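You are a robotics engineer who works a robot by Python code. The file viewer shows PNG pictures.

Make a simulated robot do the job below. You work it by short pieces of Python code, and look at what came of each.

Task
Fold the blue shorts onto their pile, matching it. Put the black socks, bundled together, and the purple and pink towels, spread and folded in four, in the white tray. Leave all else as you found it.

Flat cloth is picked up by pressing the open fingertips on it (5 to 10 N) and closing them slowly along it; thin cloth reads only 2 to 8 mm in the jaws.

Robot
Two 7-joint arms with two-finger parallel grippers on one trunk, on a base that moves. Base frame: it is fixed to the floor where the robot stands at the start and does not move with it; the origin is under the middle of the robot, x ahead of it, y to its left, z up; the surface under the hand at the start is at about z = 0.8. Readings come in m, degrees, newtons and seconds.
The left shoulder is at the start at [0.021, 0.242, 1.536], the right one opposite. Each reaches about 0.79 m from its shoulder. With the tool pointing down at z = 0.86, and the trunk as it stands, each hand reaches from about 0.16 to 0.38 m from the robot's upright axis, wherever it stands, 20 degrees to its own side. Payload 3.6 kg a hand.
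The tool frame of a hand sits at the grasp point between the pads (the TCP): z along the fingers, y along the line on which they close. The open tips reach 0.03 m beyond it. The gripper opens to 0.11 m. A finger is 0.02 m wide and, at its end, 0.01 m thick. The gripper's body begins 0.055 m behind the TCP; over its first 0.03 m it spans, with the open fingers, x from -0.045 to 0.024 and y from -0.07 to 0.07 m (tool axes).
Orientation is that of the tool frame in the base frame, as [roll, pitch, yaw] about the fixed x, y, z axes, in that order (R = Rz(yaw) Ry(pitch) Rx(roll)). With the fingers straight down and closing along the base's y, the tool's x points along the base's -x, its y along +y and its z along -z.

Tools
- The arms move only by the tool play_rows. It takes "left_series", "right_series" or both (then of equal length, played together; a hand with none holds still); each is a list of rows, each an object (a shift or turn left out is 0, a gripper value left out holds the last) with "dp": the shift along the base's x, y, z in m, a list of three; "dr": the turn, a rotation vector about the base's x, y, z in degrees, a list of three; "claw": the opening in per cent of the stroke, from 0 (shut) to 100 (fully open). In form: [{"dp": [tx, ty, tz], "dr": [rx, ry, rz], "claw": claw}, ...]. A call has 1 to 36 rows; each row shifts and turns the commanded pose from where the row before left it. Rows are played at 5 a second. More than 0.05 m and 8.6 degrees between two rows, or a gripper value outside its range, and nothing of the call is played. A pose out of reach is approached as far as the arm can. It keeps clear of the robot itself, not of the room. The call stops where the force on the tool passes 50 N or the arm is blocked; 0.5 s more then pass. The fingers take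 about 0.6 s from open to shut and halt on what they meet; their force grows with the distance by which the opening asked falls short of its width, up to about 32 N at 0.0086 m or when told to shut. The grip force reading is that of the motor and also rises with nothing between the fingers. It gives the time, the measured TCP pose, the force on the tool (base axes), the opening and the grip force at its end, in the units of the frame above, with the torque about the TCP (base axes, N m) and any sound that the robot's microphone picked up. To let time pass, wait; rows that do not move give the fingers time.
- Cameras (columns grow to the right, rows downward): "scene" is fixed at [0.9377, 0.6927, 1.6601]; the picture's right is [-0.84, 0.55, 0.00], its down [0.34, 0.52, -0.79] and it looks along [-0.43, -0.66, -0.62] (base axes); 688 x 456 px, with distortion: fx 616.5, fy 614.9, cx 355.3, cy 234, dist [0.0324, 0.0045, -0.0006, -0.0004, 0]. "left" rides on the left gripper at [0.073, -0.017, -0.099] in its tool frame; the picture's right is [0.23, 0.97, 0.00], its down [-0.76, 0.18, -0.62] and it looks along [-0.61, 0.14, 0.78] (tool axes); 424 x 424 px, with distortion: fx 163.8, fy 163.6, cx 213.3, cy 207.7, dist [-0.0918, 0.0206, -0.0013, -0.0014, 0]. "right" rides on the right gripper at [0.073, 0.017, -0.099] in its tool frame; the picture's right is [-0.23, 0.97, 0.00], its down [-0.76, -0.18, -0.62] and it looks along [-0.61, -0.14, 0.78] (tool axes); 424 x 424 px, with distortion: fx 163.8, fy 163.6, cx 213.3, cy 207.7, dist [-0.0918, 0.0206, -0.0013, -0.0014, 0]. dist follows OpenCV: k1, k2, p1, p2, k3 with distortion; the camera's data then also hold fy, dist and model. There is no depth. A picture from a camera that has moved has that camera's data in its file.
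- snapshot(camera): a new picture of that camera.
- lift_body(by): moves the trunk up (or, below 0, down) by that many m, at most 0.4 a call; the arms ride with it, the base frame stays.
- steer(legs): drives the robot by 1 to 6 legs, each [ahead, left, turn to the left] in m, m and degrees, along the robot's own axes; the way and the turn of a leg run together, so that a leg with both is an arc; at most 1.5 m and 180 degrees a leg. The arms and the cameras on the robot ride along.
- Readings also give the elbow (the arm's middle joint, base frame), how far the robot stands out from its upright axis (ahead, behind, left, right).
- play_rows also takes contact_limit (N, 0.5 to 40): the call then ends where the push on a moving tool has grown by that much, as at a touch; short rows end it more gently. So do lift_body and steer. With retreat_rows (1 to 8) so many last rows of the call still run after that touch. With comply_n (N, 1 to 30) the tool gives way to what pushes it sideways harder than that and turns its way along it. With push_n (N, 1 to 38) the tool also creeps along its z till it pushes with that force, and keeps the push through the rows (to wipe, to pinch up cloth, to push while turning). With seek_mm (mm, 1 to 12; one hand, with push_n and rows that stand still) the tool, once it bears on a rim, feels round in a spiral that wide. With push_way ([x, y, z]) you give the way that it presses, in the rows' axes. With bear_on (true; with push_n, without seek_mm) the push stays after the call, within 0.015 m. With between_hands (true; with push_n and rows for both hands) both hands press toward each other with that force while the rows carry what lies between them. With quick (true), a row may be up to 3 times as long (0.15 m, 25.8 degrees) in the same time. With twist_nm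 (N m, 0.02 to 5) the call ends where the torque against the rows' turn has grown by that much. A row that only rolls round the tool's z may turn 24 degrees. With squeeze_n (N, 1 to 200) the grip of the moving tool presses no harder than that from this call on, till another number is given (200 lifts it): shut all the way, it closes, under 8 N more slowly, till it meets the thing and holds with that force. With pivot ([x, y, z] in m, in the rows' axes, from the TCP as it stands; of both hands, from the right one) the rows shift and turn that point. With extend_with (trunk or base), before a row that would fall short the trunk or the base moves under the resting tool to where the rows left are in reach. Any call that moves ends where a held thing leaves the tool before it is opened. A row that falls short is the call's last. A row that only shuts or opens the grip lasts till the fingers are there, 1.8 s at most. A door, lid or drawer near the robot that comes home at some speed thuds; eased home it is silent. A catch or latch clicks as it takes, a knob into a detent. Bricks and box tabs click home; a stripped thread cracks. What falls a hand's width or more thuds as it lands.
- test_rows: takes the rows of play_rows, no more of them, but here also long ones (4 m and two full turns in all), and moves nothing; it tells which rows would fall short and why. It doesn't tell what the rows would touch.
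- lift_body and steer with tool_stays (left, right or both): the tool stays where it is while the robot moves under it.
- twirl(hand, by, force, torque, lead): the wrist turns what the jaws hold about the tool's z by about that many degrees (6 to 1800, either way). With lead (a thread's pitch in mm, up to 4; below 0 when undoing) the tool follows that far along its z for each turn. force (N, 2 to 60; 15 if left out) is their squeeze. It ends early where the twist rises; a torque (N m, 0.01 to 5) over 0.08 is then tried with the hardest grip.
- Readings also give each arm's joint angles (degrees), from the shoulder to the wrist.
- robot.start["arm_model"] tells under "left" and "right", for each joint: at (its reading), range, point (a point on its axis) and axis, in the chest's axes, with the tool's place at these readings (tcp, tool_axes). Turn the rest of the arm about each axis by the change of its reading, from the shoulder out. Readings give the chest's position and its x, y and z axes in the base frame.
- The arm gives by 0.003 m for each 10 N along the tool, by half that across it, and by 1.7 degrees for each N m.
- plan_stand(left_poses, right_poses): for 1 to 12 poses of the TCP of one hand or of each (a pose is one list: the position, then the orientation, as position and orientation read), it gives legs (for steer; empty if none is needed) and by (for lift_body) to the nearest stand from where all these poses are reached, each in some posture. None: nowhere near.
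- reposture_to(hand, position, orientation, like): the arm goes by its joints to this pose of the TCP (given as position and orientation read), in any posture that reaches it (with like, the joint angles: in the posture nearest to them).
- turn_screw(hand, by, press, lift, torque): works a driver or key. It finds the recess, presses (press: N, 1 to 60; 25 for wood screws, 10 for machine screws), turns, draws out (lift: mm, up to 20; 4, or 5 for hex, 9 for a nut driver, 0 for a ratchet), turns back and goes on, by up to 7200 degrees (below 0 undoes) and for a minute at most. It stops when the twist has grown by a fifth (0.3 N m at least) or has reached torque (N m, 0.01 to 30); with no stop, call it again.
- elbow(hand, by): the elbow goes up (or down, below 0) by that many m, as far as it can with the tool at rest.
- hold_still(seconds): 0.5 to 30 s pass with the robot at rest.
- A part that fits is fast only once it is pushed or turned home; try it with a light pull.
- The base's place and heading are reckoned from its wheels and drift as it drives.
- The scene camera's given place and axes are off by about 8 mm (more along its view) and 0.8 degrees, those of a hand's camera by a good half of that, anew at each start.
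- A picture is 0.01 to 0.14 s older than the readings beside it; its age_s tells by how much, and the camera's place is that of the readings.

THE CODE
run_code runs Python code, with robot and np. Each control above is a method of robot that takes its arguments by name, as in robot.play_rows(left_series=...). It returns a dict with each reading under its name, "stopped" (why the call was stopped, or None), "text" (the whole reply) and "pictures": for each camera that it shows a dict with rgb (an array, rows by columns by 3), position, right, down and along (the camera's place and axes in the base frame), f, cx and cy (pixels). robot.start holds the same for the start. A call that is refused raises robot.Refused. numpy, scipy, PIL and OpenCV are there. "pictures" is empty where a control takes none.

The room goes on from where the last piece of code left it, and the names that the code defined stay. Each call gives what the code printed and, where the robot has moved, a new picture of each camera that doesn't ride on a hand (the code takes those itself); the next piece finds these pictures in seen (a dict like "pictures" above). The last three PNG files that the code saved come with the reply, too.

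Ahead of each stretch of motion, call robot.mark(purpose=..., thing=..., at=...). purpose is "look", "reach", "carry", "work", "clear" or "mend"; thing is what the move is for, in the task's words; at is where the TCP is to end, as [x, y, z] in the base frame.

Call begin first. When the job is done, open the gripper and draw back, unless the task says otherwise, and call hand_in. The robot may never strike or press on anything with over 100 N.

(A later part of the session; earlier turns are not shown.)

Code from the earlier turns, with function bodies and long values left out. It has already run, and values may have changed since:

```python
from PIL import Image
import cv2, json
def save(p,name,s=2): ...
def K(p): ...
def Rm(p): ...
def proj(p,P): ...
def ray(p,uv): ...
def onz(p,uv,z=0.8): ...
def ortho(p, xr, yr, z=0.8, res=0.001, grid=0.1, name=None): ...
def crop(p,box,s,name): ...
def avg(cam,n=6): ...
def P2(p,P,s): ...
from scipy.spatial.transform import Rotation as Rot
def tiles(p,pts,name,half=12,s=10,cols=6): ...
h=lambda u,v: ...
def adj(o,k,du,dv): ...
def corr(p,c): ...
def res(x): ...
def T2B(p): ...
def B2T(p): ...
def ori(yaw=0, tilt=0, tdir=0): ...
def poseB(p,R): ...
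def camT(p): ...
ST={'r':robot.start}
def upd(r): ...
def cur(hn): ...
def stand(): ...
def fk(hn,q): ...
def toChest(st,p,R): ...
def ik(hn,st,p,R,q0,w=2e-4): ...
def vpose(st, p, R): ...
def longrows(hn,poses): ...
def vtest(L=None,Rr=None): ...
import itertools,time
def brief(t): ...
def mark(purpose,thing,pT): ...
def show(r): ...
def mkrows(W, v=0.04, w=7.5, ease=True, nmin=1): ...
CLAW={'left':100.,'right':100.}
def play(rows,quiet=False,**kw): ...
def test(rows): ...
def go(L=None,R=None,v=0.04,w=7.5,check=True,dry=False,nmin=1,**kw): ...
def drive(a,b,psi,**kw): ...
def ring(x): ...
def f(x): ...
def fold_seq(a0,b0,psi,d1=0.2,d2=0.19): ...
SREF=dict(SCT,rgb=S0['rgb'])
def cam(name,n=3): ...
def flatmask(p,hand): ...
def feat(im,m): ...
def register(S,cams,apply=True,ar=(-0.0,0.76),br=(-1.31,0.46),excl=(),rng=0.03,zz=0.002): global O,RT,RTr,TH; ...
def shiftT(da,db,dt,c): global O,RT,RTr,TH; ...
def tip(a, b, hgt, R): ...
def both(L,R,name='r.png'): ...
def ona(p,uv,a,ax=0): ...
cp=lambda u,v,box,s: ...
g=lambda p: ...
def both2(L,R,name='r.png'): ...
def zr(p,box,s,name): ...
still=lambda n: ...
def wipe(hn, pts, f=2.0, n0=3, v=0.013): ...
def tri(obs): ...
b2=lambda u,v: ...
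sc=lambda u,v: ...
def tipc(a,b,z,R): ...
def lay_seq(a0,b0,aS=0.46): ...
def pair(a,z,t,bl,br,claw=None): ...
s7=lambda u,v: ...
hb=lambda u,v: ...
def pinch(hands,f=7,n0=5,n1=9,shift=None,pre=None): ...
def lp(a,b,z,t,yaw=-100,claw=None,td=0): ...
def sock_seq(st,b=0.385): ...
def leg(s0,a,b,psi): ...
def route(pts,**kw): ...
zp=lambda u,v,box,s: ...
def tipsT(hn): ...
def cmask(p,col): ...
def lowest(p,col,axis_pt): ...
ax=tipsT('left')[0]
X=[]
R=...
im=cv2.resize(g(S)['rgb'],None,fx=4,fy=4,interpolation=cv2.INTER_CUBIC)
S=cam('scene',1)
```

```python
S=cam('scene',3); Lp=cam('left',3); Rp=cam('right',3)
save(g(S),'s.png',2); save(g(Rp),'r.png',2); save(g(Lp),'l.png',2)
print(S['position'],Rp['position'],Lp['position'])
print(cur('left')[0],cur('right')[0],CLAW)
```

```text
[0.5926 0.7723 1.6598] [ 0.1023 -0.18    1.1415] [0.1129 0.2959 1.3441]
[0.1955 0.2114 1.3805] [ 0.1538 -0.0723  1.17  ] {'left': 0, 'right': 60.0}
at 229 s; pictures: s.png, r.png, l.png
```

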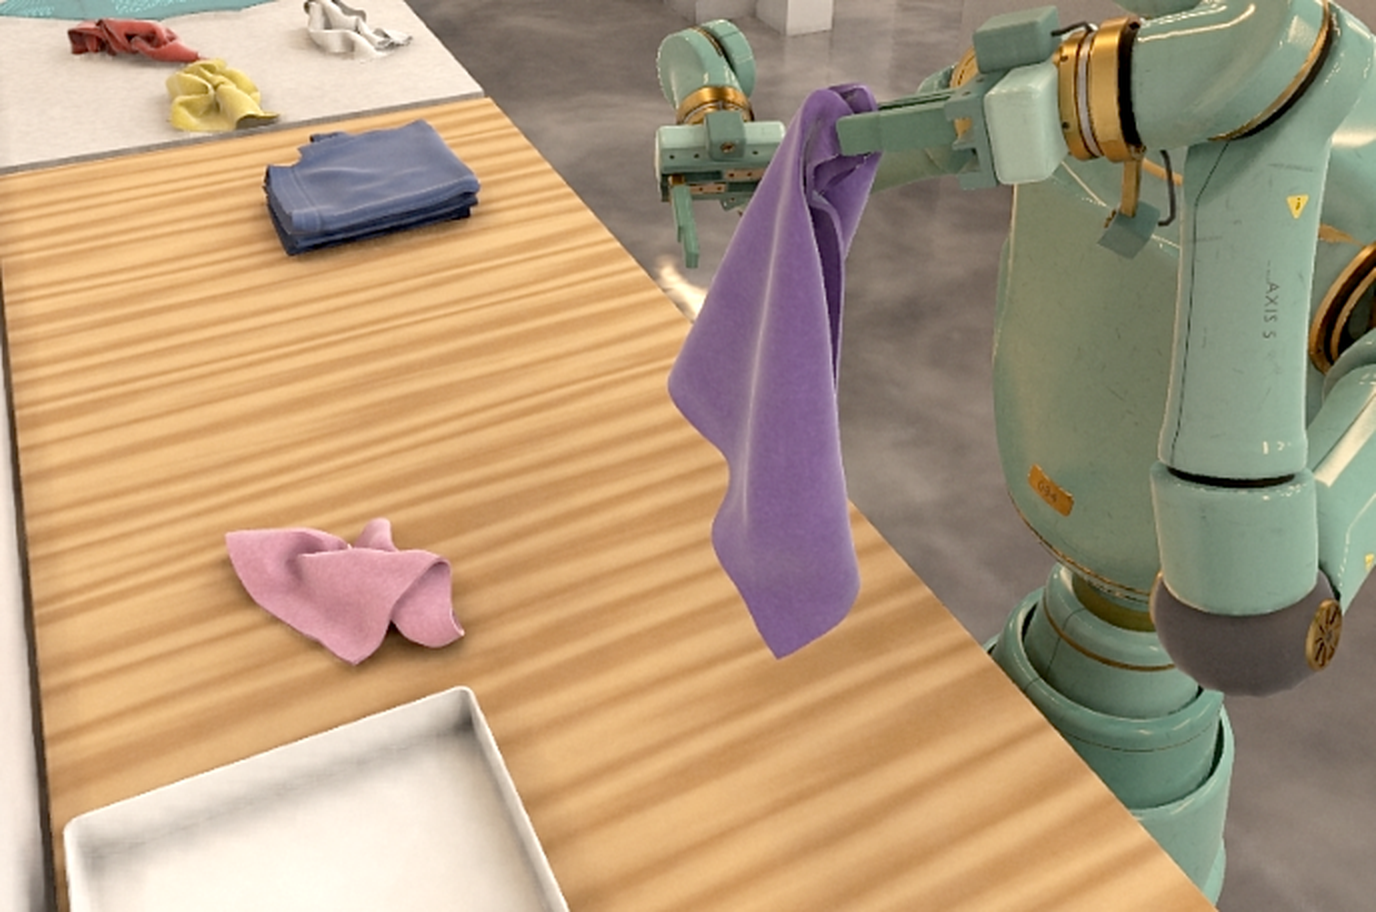

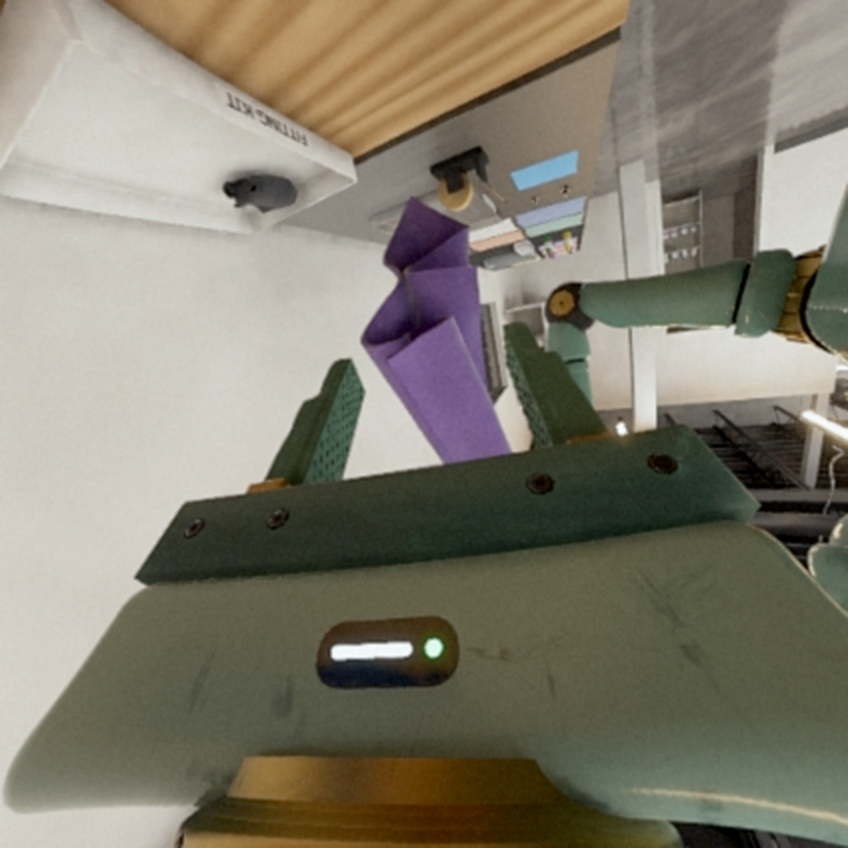

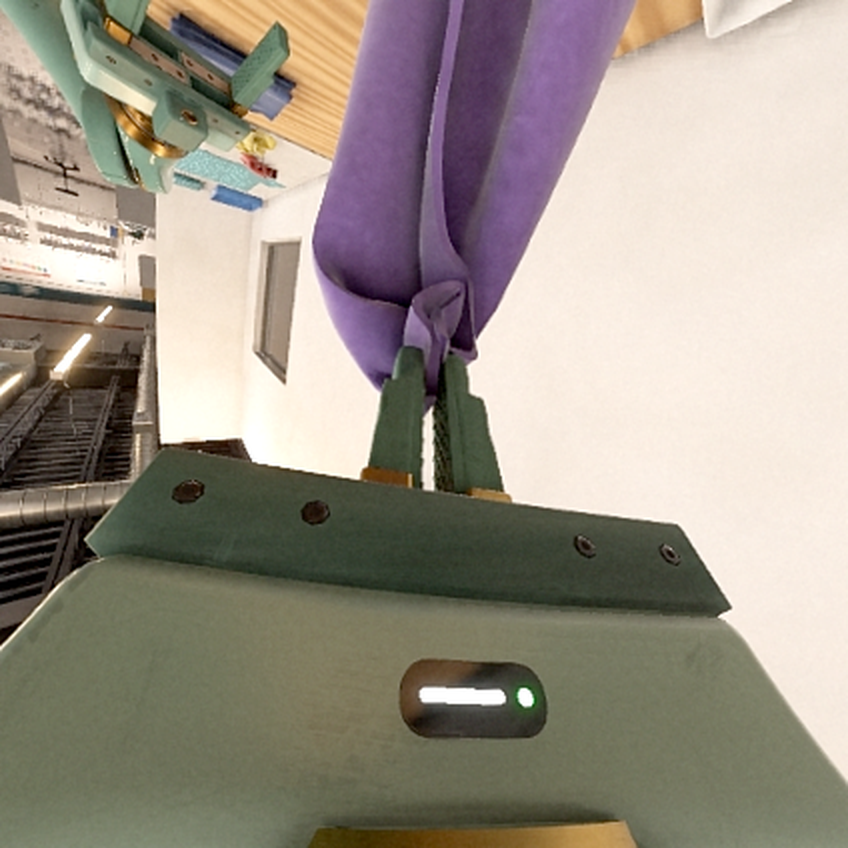

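```python
zr(Rp,(170,85,270,235),6,'r.png')
crop(g(S),(320,170,450,340),5,'s.png')
for nm,us,ur in (('C3',(780,658),(415,198)),('foldR',(858,597),(468,228)),('foldL',(712,535),(385,262)),('foldL2',(668,385),(362,340))):
    print(nm,tri([(S,h(*us)),(Rp,h(*ur))]))
print(ST['r']['left_joints'] if 'left_joints' in ST['r'] else list(ST['r'].keys()))
print([ (j['range']) for j in robot.start['arm_model']['right']['joints']] if 'joints' in robot.start['arm_model']['right'] else robot.start['arm_model']['right'])
```

```text
C3 (array([0.2662, 0.2447, 0.9921]), [0.0046, 0.0046])
foldR (array([0.2106, 0.2557, 1.042 ]), [0.0055, 0.0055])
foldL (array([0.2915, 0.1785, 1.068 ]), [0.0029, 0.0029])
foldL2 (array([0.2897, 0.095 , 1.1468]), [0.0005, 0.0005])
['stopped', 'text', 'time', 'left_position', 'left_orientation', 'left_ft_force', 'left_mean force', 'left_moment', 'left_width', 'left_grasp_force', 'left_joint angles', 'left_elbow', 'right_position', 'right_orientation', 'right_ft_force', 'right_mean force', 'right_moment', 'right_width', 'right_grasp_force', 'right_joint angles', 'right_elbow', 'trunk travel left (down, up)', 'robot x, y, heading', 'stands out', 'chest position', 'chest axes', 'pictures']
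{'at': [5.3, -2.97, 16.76, 92.62, 134.95, 119.67, 122.26], 'range': [[-66.0, 170.0], [-23.0, 147.0], [-147.0, 147.0], [2.0, 144.0], [-164.0, 164.0], [-164.0, 164.0], [-172.0, 172.0]], 'point': [[0.0196, -0.1736, 0.0003], [0.0196, -0.2416, 0.0003], [0.0283, -0.2368, -0.0928], [0.0763, -0.2339, -0.3078], [0.1678, -0.2595, -0.3257], [0.3537, -0.3163, -0.3024], [0.3536, -0.3162, -0.3574]], 'axis': [[0.0, -1.0, 0.0001], [-0.9957, 0.0, -0.0926], [0.0925, 0.0517, -0.9944], [-0.2825, -0.9563, -0.076], [0.9496, -0.29, 0.1191], [0.7311, 0.4636, -0.5006], [-0.0015, 0.0015, -1.0]], 'slides': [False, False, False, False, False, False, False], 'tcp': [0.3534, -0.316, -0.4924], 'tool_axes': [[-1.0, -0.0009, 0.0016], [-0.0009, 1.0, 0.0015], [-0.0015, 0.0015, -1.0]]}
at 229 s; pictures: r.png, s.png
```

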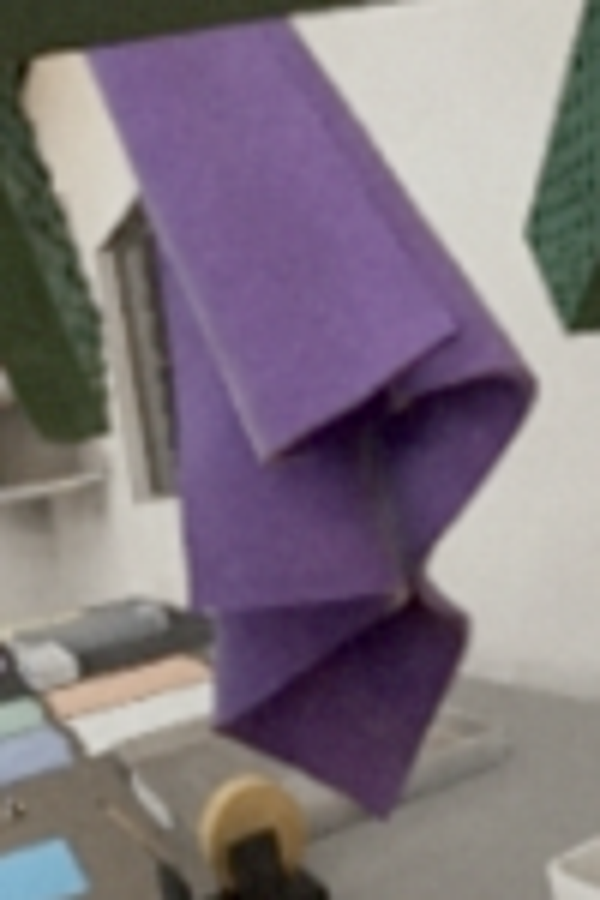

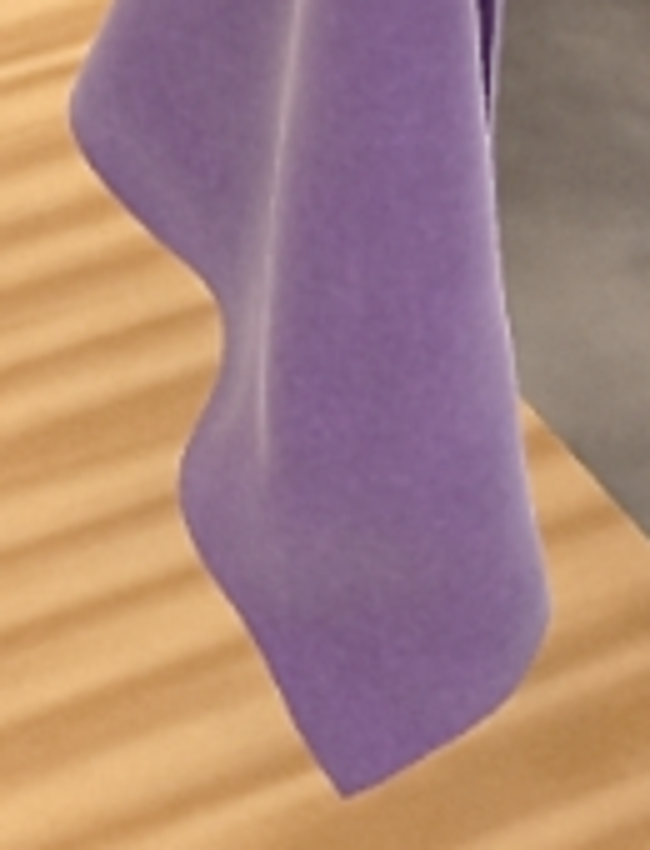

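```python
print(ST['r']['right_joint angles'],ST['r']['left_joint angles'],ST['r']['right_elbow'],ST['r']['left_elbow'])
def hp(a,b,z,c,t,claw=None): R_=ori(c,t,c); return (tipc(a,b,z,R_),R_,claw)
for cl,zl in ((-15,1.50),(-10,1.52)):
    go(L=[hp(0.26,0.05,zl,cl,75)],dry=True)
for c,t in ((25,130),(20,125),(30,135)):
    go(R=[hp(0.20,0.05,1.08,c+10,t-15),hp(0.27,0.13,1.15,c,t)],dry=True)
```

```text
[37.7, 46.6, -3.2, 131.0, 125.0, -86.4, 9.3] [85.7, 23.1, -13.7, 114.8, 116.3, -117.1, 56.7] [0.1981, -0.3511, 1.0321] [0.4248, 0.457, 1.1721]
7 rows: every row is in reach
7 rows: every row is in reach
13 rows: every row is in reach
13 rows: every row is in reach
13 rows: every row is in reach
at 229 s; pictures: scene
```

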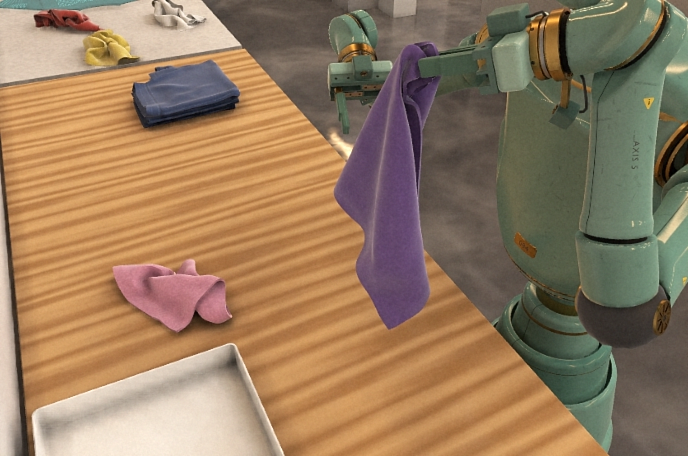

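```python
Lw=[hp(0.25,0.13,1.46,-37,72),hp(0.265,0.05,1.50,-15,73)]
Rw=[hp(0.14,-0.01,1.085,50,96,55),hp(0.195,0.09,1.06,25,130,50)]
mark('reach','lowest corner of the purple towel',Rw[-1][0])
r=go(L=Lw,R=Rw,v=0.022,w=5.5)
import time; time.sleep(1.5)
for k in range(3):
    S=cam('scene',1); Rp=cam('right',1)
    try:
        print(lowest(S,'purple',(0.265,0.1)),lowest(Rp,'purple',(0.265,0.13)))
    except Exception as e: print(e)
    time.sleep(0.25)
save(g(S),'s.png',2); save(g(Rp),'r.png',2)
```

```text
Traceback (most recent call last):
  File "code77", line 5, in <module>
    r=go(L=Lw,R=Rw,v=0.022,w=5.5)
  File "code15", line 57, in go
    if 'every row' not in t: raise Exception('not played: '+t)
                             ^^^^^^^^^^^^^^^^^^^^^^^^^^^^^^^^^
Exception: not played: right hand would fall short: row 5, 6, 7, 8 (row 5: joint 4 at its end (1 is at the shoulder); short by 0.015 m and 5.0 degrees; another posture of the arm reaches the last pose; with extend_with the robot looks for a place from which the rows are in reach)
at 229 s; pictures: scene
```

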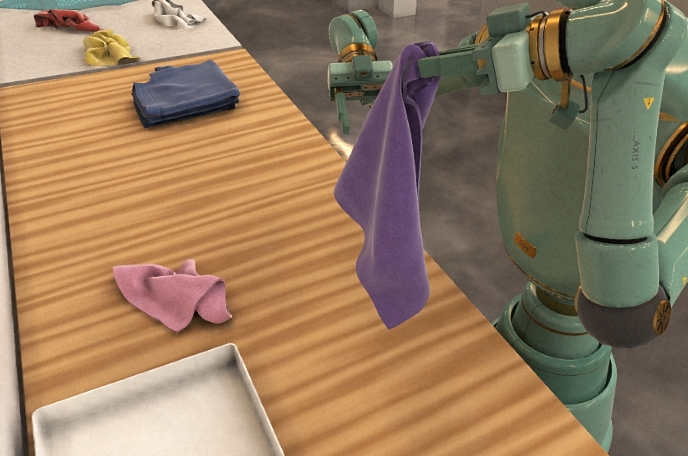

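```python
Lw=[hp(0.27,0.13,1.46,-37,72),hp(0.295,0.05,1.50,-15,73)]
Rw=[hp(0.175,0.0,1.08,52,96,55),hp(0.225,0.09,1.06,25,130,50)]
mark('reach','lowest corner of the purple towel',Rw[-1][0])
r=go(L=Lw,R=Rw,v=0.022,w=5.5)
import time; time.sleep(1.5)
for k in range(3):
    S=cam('scene',1); Rp=cam('right',1)
    try:
        print(lowest(S,'purple',(0.295,0.1)),lowest(Rp,'purple',(0.295,0.13)))
    except Exception as e: print(e)
    time.sleep(0.25)
save(g(S),'s.png',2); save(g(Rp),'r.png',2)
```

```text
t 234.1 stopped: None | stand [-0.255  0.09   0.873  1.206]
  left [0.2664 0.0624 1.5086] z-axis [ 0.92 -0.27 -0.29] w 0.0067 gf 21.2 F [0.4, -0.5, -0.2] q [ 119.   -5.  -40.   76.   75. -121.   81.] elb [0.09 0.29 1.34]
  right [0.1924 0.0593 1.0417] z-axis [0.71 0.41 0.56] w 0.0568 gf 0.1 F [-2.4, -1.6, 2.7] q [  -2.   -3.  -22.  112.  158.  -25. -149.] elb [-0.21 -0.12  0.89]
  >> ["right hand out of reach, approached as far as the arm can: row 15 (row 15: the arm would meet the robot's body; short by 0.016 m and 5.0 degrees)", "left joints allow a turn about the tool's z of: [250.0, -100.0]", "right joints allow a turn about the tool's z of: [320.0, 0.0]"]
(np.float64(321.0), np.float64(227.0)) (np.float64(201.66666666666666), np.float64(132.33333333333334))
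(np.float64(314.0), np.float64(225.66666666666666)) (np.float64(204.0), np.float64(129.33333333333334))
(np.float64(318.0), np.float64(225.66666666666666)) (np.float64(200.0), np.float64(132.33333333333334))
at 237 s; pictures: scene, s.png, r.png
```

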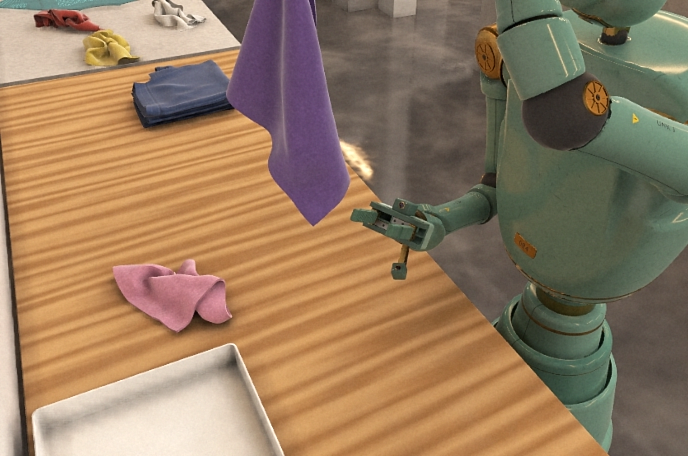

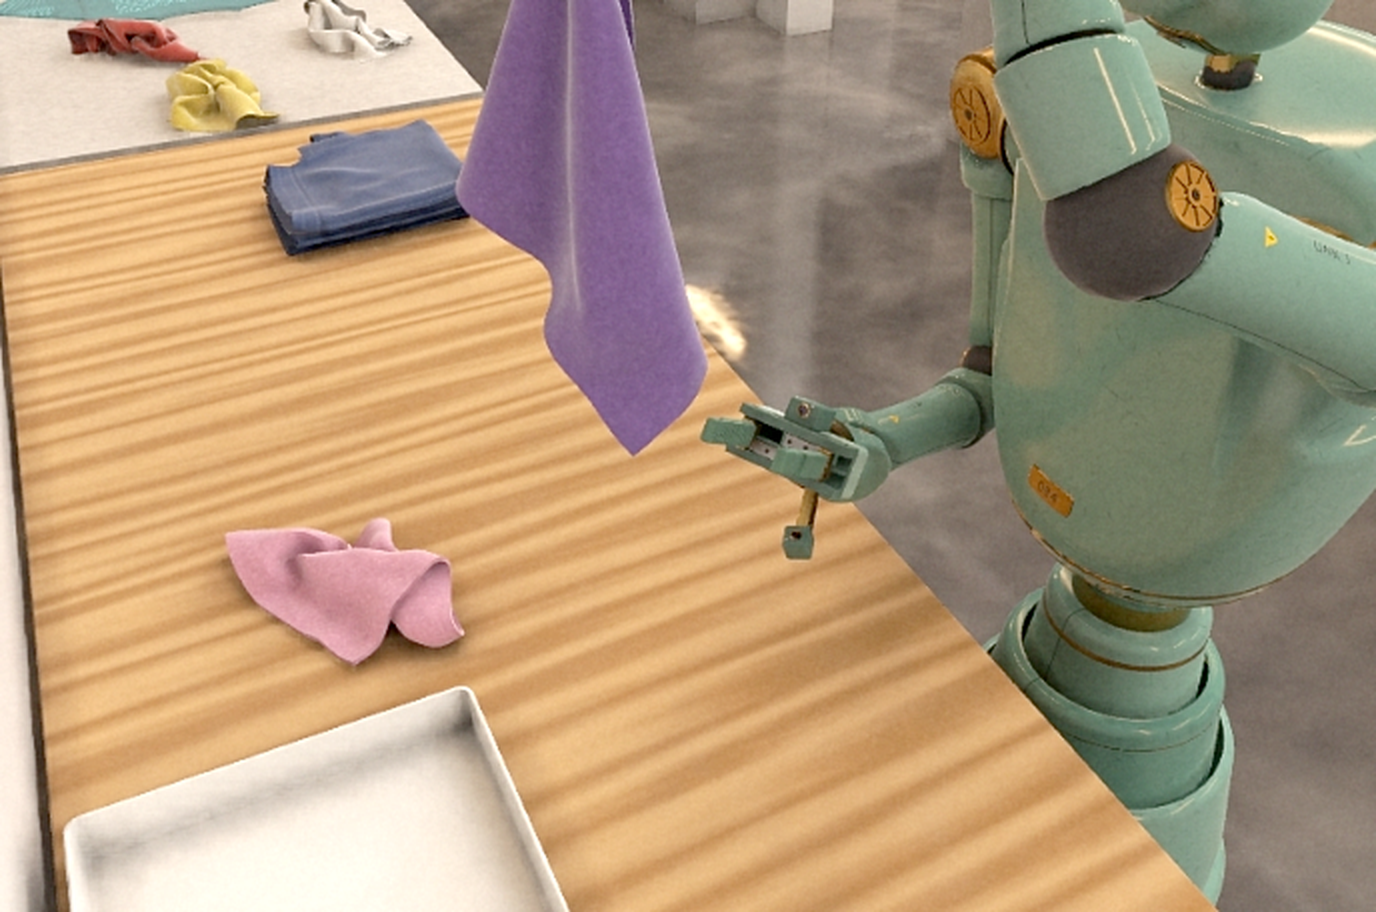

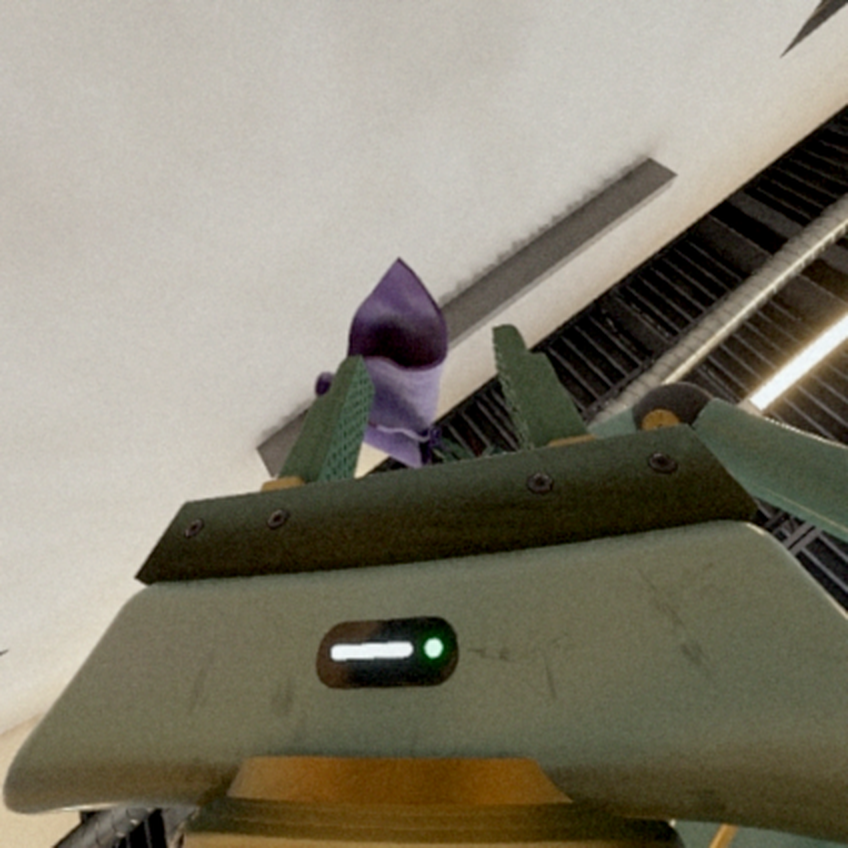

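```python
for k in range(4):
    S=cam('scene',1); Rp=cam('right',1)
    us=lowest(S,'purple',(0.295,0.1)); m=cmask(Rp,'purple'); v,u=np.nonzero(m); i=np.argsort(v)[:2]; ur=(u[i].mean(),v[i].mean())
    print(us,ur,tri([(S,us),(Rp,ur)]))
    time.sleep(0.3)
crop(g(Rp),(150,115,250,245),7,'r.png'); crop(g(S),(220,70,420,250),5,'s.png')
print(tipsT('right'),cur('right')[1].as_matrix())
```

```text
(np.float64(315.0), np.float64(225.66666666666666)) (np.float64(202.5), np.float64(130.0)) (array([0.3297, 0.1214, 1.1227]), [0.005, 0.005])
(np.float64(317.0), np.float64(226.0)) (np.float64(203.5), np.float64(131.0)) (array([0.3262, 0.1211, 1.1212]), [0.0055, 0.0055])
(np.float64(318.3333333333333), np.float64(225.66666666666666)) (np.float64(203.5), np.float64(131.0)) (array([0.3241, 0.1202, 1.1197]), [0.0048, 0.0048])
(np.float64(317.0), np.float64(226.0)) (np.float64(203.5), np.float64(131.0)) (array([0.3262, 0.1211, 1.1212]), [0.0055, 0.0055])
[array([0.2302, 0.0426, 1.0592]), array([0.1973, 0.1008, 1.0581])] [[ 0.498  -0.4923  0.7139]
 [ 0.2667  0.8703  0.414 ]
 [-0.8251 -0.0158  0.5647]]
at 240 s; pictures: r.png, s.png
```

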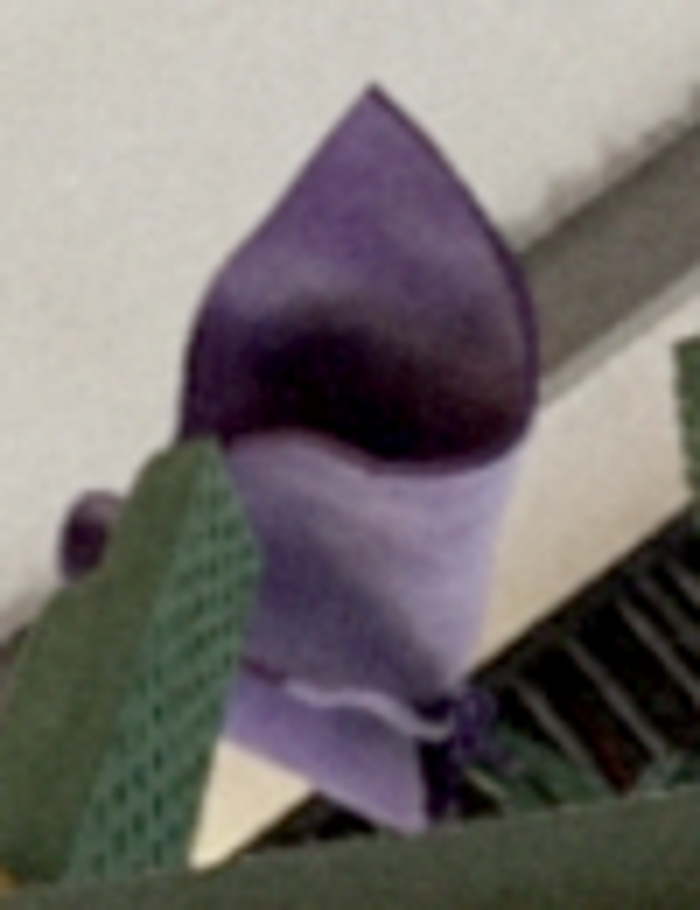

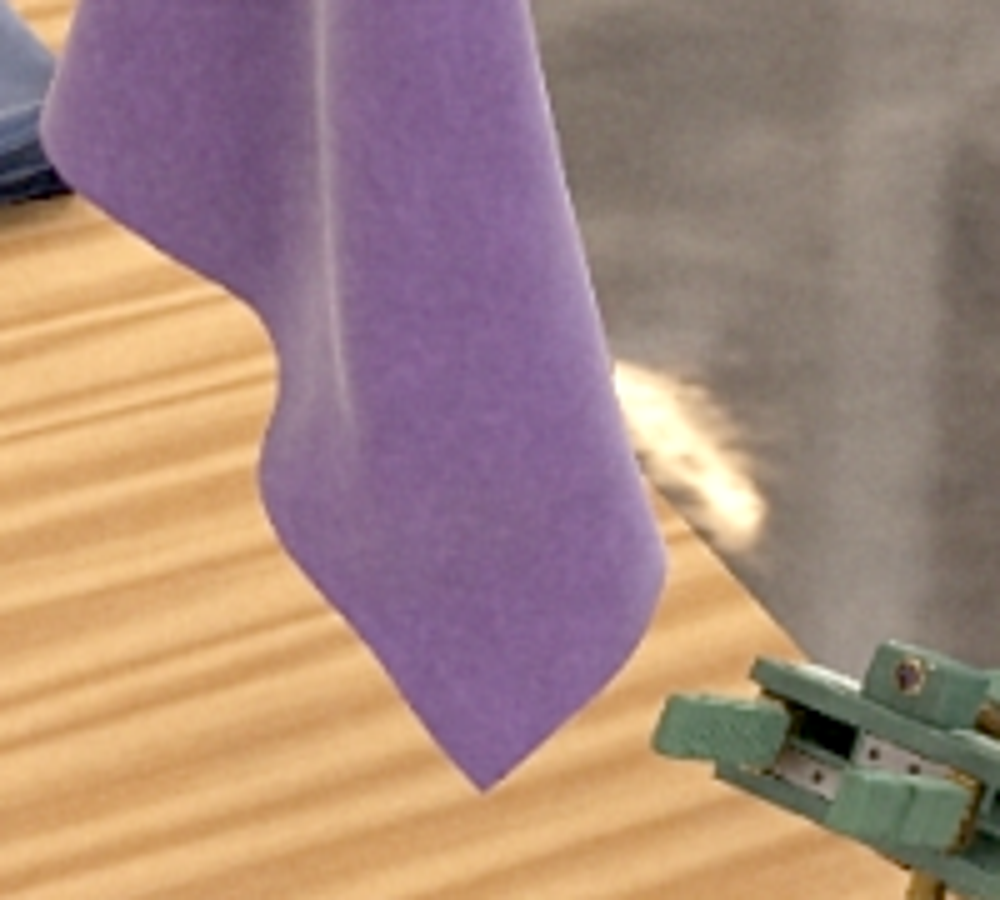

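```python
def poly(pts,n=60):
    pts=np.array(pts,float); s=np.r_[0,np.cumsum(np.linalg.norm(np.diff(pts,axis=0),axis=1))]; u=np.linspace(0,s[-1],n)
    return np.c_[np.interp(u,s,pts[:,0]),np.interp(u,s,pts[:,1])]
def match(pa,A,pb,Bp,off=0.0):
    out=[]
    for uv in A:
        da=ray(pa,[uv])[0]; best=None
        for w_ in poly(Bp):
            db=ray(pb,[w_])[0]; n=np.cross(da,db); e=(pb['position']-pa['position'])@n/np.linalg.norm(n)
            if best is None or abs(e-off)<best[0]: best=(abs(e-off),w_,e)
        out.append((tri([(pa,uv),(pb,best[1])])[0],best[2]))
    return out
sb=(220,70,420,250); rb=(150,115,250,245)
c0=match(S,[cp(485,792,sb,5)],Rp,[cp(373,85,rb,7),cp(373,85.1,rb,7)])[0]; print(c0)
for nm,A,Bq in (('N',[(530,752),(580,705),(620,668),(660,600)],[(373,85),(450,170),(505,255),(535,340),(535,415),(480,465)]),('F',[(450,750),(420,710),(355,620),(285,545)],[(373,85),(290,180),(215,280),(185,380),(182,440)])):
    for X,e in match(S,[cp(*a,sb,5) for a in A],Rp,[cp(*a,rb,7) for a in Bq],c0[1]): print(nm,X-c0[0],round(e,4))
# where the scene camera sees the right finger tips against where they are told
print([proj(S,t) for t in tipsT('right')], cp(675,722,sb,5), cp(850,805,sb,5))
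print([proj(Rp,t) for t in tipsT('right')])
```

```text
(array([0.3289, 0.1234, 1.1183]), np.float64(0.007629173109100609))
N [-0.0137  0.0023  0.011 ] 0.0073
N [-0.0302  0.0021  0.0219] 0.0074
N [-0.0447 -0.0015  0.0275] 0.0068
N [-0.0643 -0.0138  0.0374] 0.0079
F [ 0.0063 -0.0095  0.0106] 0.0076
F [ 0.0103 -0.0205  0.0188] 0.0078
F [ 0.0208 -0.0407  0.0403] 0.0076
F [ 0.0361 -0.0506  0.0645] 0.0082
[array([[354.449 , 211.0458]]), array([[389.008 , 225.7973]])] (354.6, 214.0) (389.6, 230.6)
[array([[178.484 , 186.3873]]), array([[250.7686, 171.4196]])]
at 240 s; pictures: none, as the robot has not moved
```

```python
C=np.array([0.326,0.121,1.120]); N=np.array([-0.030,0.002,0.022]); N/=np.linalg.norm(N); F=np.array([0.0103,-0.0205,0.0188]); F/=np.linalg.norm(F); n=np.cross(N,F); n/=np.linalg.norm(n)
def rp(c,t,roll): return ori(c,t,c)*Rot.from_euler('z',roll,degrees=True)
for c,t,ro in ((10,120,20),(0,120,20),(0,125,25),(-8,120,20),(5,115,20),(12,125,30)):
    R_=rp(c,t,ro); z=R_.apply([0,0,1]); y=R_.apply([0,1,0])
    tp=C+0.016*N+0.027*z-0.006*y
    print(c,t,ro,'mis',round(np.degrees(np.arccos(y@n))),'N',R_.inv().apply(N).round(2),'F',R_.inv().apply(F).round(2),tp.round(3),end=' ')
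    go(R=[(tp-0.03*z-0.06*z,rp(c+8,t,ro*0.7),50),(tp-0.03*z,R_,50)],dry=True)
for cl,a,b in ((0,0.31,0.05),(10,0.32,0.05),(20,0.33,0.05)):
    go(L=[hp(a,b,1.50,cl,73)],dry=True)
```

```text
10 120 20 mis 49 N [-0.78  0.49 -0.38] F [-0.66 -0.55  0.51] [0.338 0.121 1.141] 6 rows: r row 1, 2, 3, 4, 5, 6  meet the robot's body 0.017/2.0
0 120 20 mis 41 N [-0.84  0.36 -0.4 ] F [-0.59 -0.52  0.62] [0.338 0.116 1.141] 6 rows: r row 1, 2, 3, 4, 5, 6  meet the robot's body 0.019/3.0
0 125 25 mis 43 N [-0.83  0.45 -0.32] F [-0.58 -0.49  0.65] [0.337 0.116 1.143] 6 rows: r row 1, 2, 3, 4, 5, 6  meet the robot's body 0.019/3.0
-8 120 20 mis 34 N [-0.88  0.26 -0.4 ] F [-0.53 -0.49  0.7 ] [0.337 0.113 1.141] 6 rows: r row 1, 2, 3, 4, 5, 6  meet the robot's body 0.019/4.0
5 115 20 mis 43 N [-0.78  0.41 -0.47] F [-0.67 -0.52  0.53] [0.339 0.118 1.139] 6 rows: r row 1, 2, 3, 4, 5, 6  meet the robot's body 0.018/3.0
12 125 30 mis 54 N [-0.69  0.66 -0.3 ] F [-0.73 -0.44  0.52] [0.338 0.122 1.142] 5 rows: r row 1, 2, 3, 4, 5  meet the robot's body 0.021/4.0
4 rows: every row is in reach
5 rows: every row is in reach
6 rows: every row is in reach
at 240 s; pictures: scene
```

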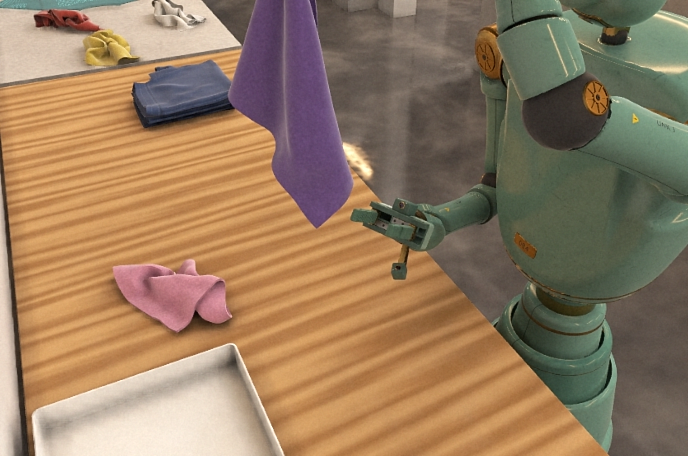

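```python
for cl,a,b in ((20,0.34,0.02),(30,0.34,0.02),(30,0.33,0.0),(40,0.33,0.03)):
    go(L=[hp(a,b,1.50,cl,75)],dry=True)
for c,t,ro,tp in ((25,120,12,(0.345,0.10,1.14)),(20,120,15,(0.345,0.10,1.14)),(25,120,12,(0.335,0.08,1.14)),(15,118,15,(0.335,0.08,1.14)),(30,120,15,(0.335,0.11,1.14))):
    R_=rp(c,t,ro); z=R_.apply([0,0,1]); tp=np.array(tp)
    go(R=[(tp-0.03*z-0.07*z,R_,50),(tp-0.03*z,R_,50)],dry=True)
print(test({'right_series':[{'dp':[0,0,0]}]}))
```

```text
6 rows: l row 5, 6 (1 is at the shoulder) 0.007/3.0
8 rows: l row 6, 7, 8 (1 is at the shoulder) 0.01/6.0
8 rows: l row 6, 7, 8 (1 is at the shoulder) 0.011/6.0
9 rows: l row 6, 7, 8, 9 (1 is at the shoulder) 0.006/5.0
5 rows: every row is in reach
5 rows: r row 2, 3  meet the robot's body 0.04/7.0
5 rows: every row is in reach
5 rows: r row 1, 2, 3  meet the robot's body 0.017/4.0
5 rows: every row is in reach
every row is in reach
at 240 s; pictures: scene
```

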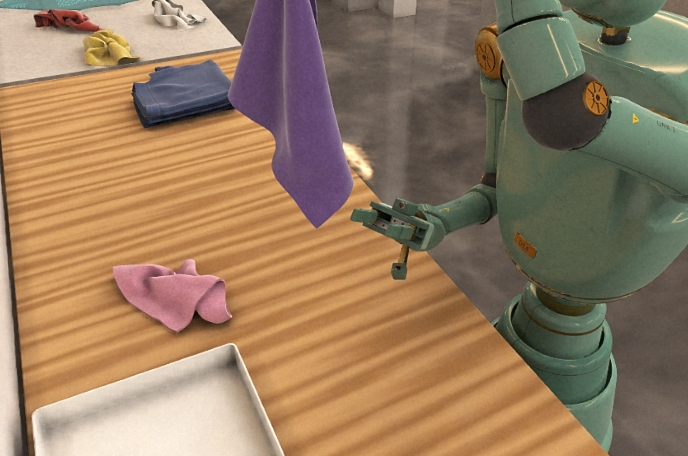

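```python
R_=rp(28,120,12); z=R_.apply([0,0,1]); tp=np.array([0.33,0.11,1.13])
Rw=[(tp-0.11*z,R_,50)]; Lw=[hp(0.325,0.035,1.49,20,73)]
mark('reach','lowest corner of the purple towel',tp-0.03*z)
r=go(L=Lw,R=Rw,v=0.02,w=4,nmin=10)
time.sleep(2.2)
for k in range(3):
    S=cam('scene',1); Rp=cam('right',1)
    us=lowest(S,'purple',(0.325,0.1)); m=cmask(Rp,'purple'); v,u=np.nonzero(m); i=np.argsort(v)[:2]; ur=(u[i].mean(),v[i].mean())
    print(us,ur,tri([(S,us),(Rp,ur)]))
rb=(140,95,280,245); sb=(220,70,420,250)
crop(g(Rp),rb,6,'r.png'); crop(g(S),sb,5,'s.png')
```

```text
t 242.7 stopped: None | stand [-0.255  0.09   0.873  1.206]
  left [0.2967 0.028  1.4988] z-axis [ 0.91  0.29 -0.29] w 0.0067 gf 21.0 F [0.3, -0.1, 0.0] q [ 143.  -24.  -81.   31.   88. -112.   98.] elb [-0.    0.19  1.4 ]
  right [0.2457 0.0659 1.0746] z-axis [0.76 0.41 0.5 ] w 0.0568 gf 0.1 F [-2.1, -2.0, 2.4] q [   8.   -4.  -23.  111.  144.  -10. -128.] elb [-0.15 -0.12  0.89]
  >> ["left joints allow a turn about the tool's z of: [270.0, -70.0]", "right joints allow a turn about the tool's z of: [320.0, -10.0]"]
(np.float64(318.0), np.float64(226.66666666666666)) (np.float64(196.5), np.float64(169.0)) (array([0.303 , 0.0772, 1.0869]), [0.0109, 0.0109])
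(np.float64(319.0), np.float64(225.66666666666666)) (np.float64(197.5), np.float64(168.0)) (array([0.3025, 0.0784, 1.0882]), [0.0097, 0.0097])
(np.float64(318.0), np.float64(226.0)) (np.float64(197.5), np.float64(168.0)) (array([0.3039, 0.0786, 1.0888]), [0.0103, 0.0103])
at 245 s; pictures: scene, r.png, s.png
```

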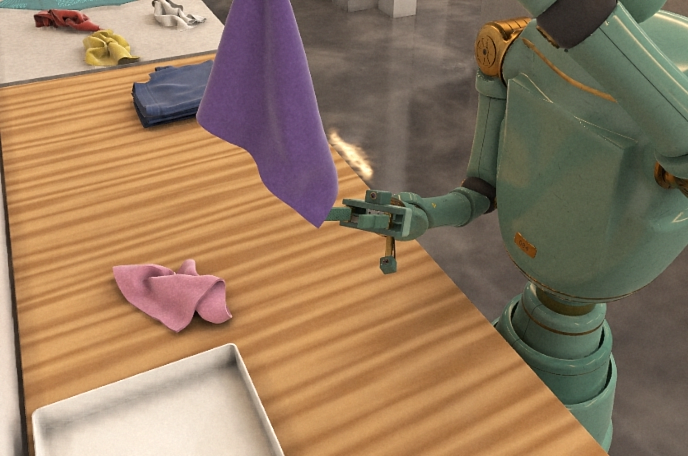

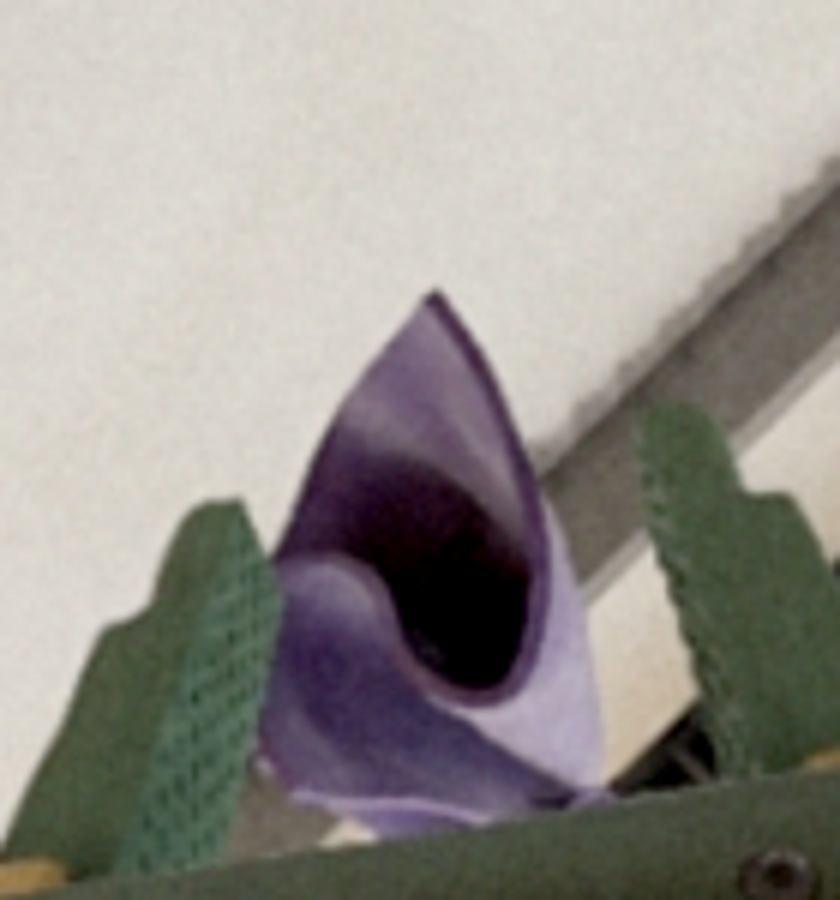

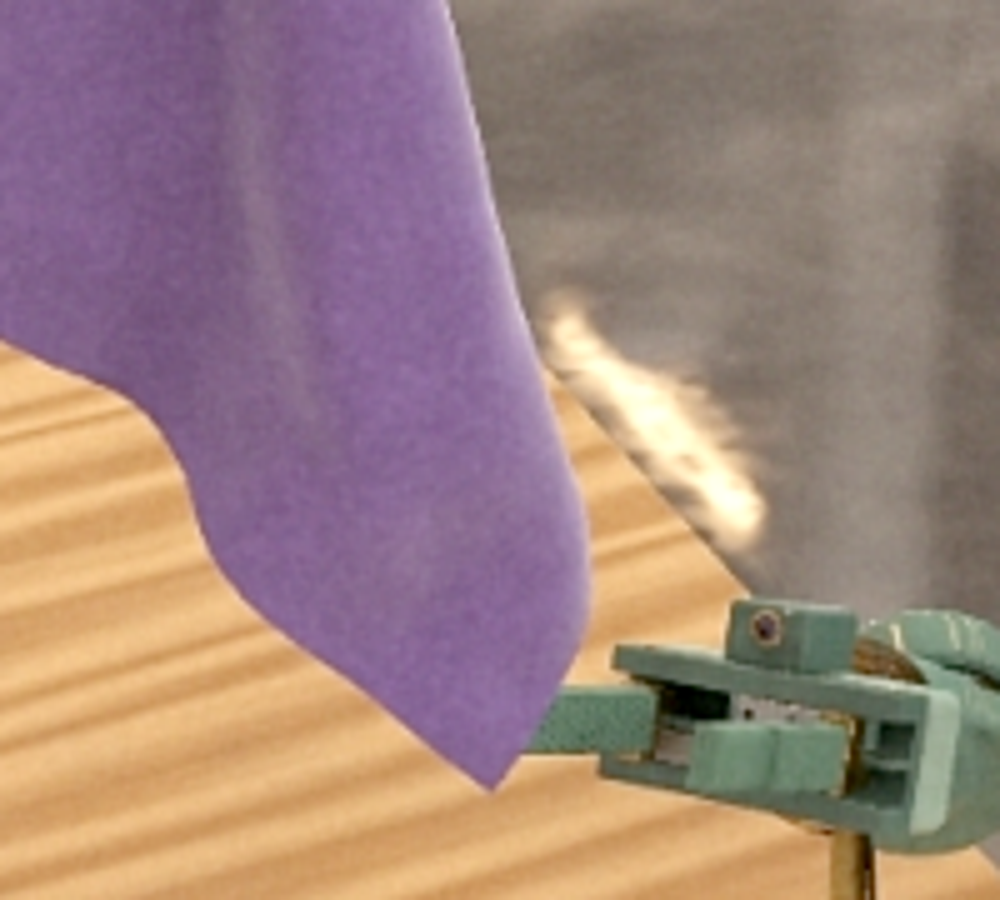

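```python
c0=match(S,[cp(492,793,sb,5)],Rp,[cp(434,289,rb,6),cp(434,289.1,rb,6)])[0]; print(c0)
p0,R0=cur('right'); tf=lambda X:R0.inv().apply(X-p0).round(4)
print('corner in tool',tf(c0[0]))
for nm,A,Bq in (('N',[(525,750),(555,700),(580,650),(592,600)],[(434,289),(480,355),(520,440),(545,540),(540,630),(515,690)]),('F',[(440,755),(370,698),(290,640),(215,565)],[(434,289),(380,355),(335,415),(300,510),(275,560)])):
    for X,e in match(S,[cp(*a,sb,5) for a in A],Rp,[cp(*a,rb,6) for a in Bq],c0[1]): print(nm,X-c0[0],R0.inv().apply(X-c0[0]).round(4),round(e,4))
print([proj(S,t) for t in tipsT('right')], cp(712,760,sb,5))
# the corner's ray in the tool frame
d=R0.inv().apply(ray(Rp,[cp(434,289,rb,6)])[0]); o=tf(Rp['position']); print(o,d,[ (o+d*s).round(4) for s in (0.18,0.19,0.2,0.21,0.22)])
for uv in ((225,500),(672,403)):
    d=R0.inv().apply(ray(Rp,[cp(*uv,rb,6)])[0]); print(o+d*(0.03-o[2])/d[2])
```

```text
(array([0.3216, 0.1107, 1.1063]), np.float64(0.007289336743643946))
corner in tool [0.017  0.0004 0.0921]
N [-0.013  -0.0035  0.0091] [-0.0135  0.0059 -0.0068] 0.0078
N [-0.026  -0.0097  0.0184] [-0.0283  0.0096 -0.0146] 0.0073
N [-0.0386 -0.0189  0.026 ] [-0.0428  0.0104 -0.0242] 0.0068
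N [-0.0494 -0.0324  0.0323] [-0.0573  0.0063 -0.0348] 0.0074
F [ 0.0137 -0.0047  0.0153] [-0.0103 -0.0087  0.0162] 0.0074
F [ 0.0303 -0.0143  0.0346] [-0.025  -0.0222  0.0346] 0.0074
F [ 0.0508 -0.0193  0.0579] [-0.0398 -0.0335  0.0599] 0.0075
F [ 0.0667 -0.0307  0.0804] [-0.0582 -0.0477  0.0788] 0.0071
[array([[324.4792, 210.4723]]), array([[360.9462, 217.2851]])] (362.0, 221.6)
[ 0.0703  0.0166 -0.0998] [-0.2837 -0.0775  0.9558] [array([0.0192, 0.0027, 0.0722]), array([0.0164, 0.0019, 0.0818]), array([0.0136, 0.0011, 0.0914]), array([0.0107, 0.0003, 0.1009]), array([ 0.0079, -0.0004,  0.1105])]
[ 0.0089 -0.0315  0.03  ]
[0.009  0.0348 0.03  ]
at 245 s; pictures: none, as the robot has not moved
```

```python
pt=p0+R0.apply([-0.005,-0.001,0.082])
mark('reach','lowest corner of the purple towel',pt)
r=go(R=[(p0+R0.apply([-0.002,0,0.05]),R0,45),(pt,R0,40)],v=0.02,quiet=True)
Rp=cam('right',1); crop(g(Rp),(140,115,280,265),6,'r0.png')
r=play({'right_series':[{'dp':[0,0,0.0003],'claw':25},{'dp':[0,0,0.0003],'claw':12},{'claw':0}]})
S=cam('scene',1); Rp=cam('right',1)
crop(g(Rp),(140,115,280,265),6,'r.png'); crop(g(S),sb,5,'s.png')
```

```text
t 248.8 stopped: None | stand [-0.255  0.09   0.873  1.206]
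  left [0.2969 0.0282 1.4991] z-axis [ 0.91  0.29 -0.29] w 0.0067 gf 20.9 F [0.7, -0.2, -0.2] q [ 143.  -24.  -81.   30.   88. -112.   97.] elb [-0.    0.19  1.4 ]
  right [0.3075 0.0966 1.12  ] z-axis [0.76 0.4  0.5 ] w 0.0029 gf 31.5 F [-2.3, -2.0, 2.5] q [  23.   -7.  -24.  101.  140.   -3. -126.] elb [-0.08 -0.1   0.91]
  >> ["right joints allow a turn about the tool's z of: [320.0, -50.0]"]
at 249 s; pictures: scene, r0.png, r.png, s.png
```

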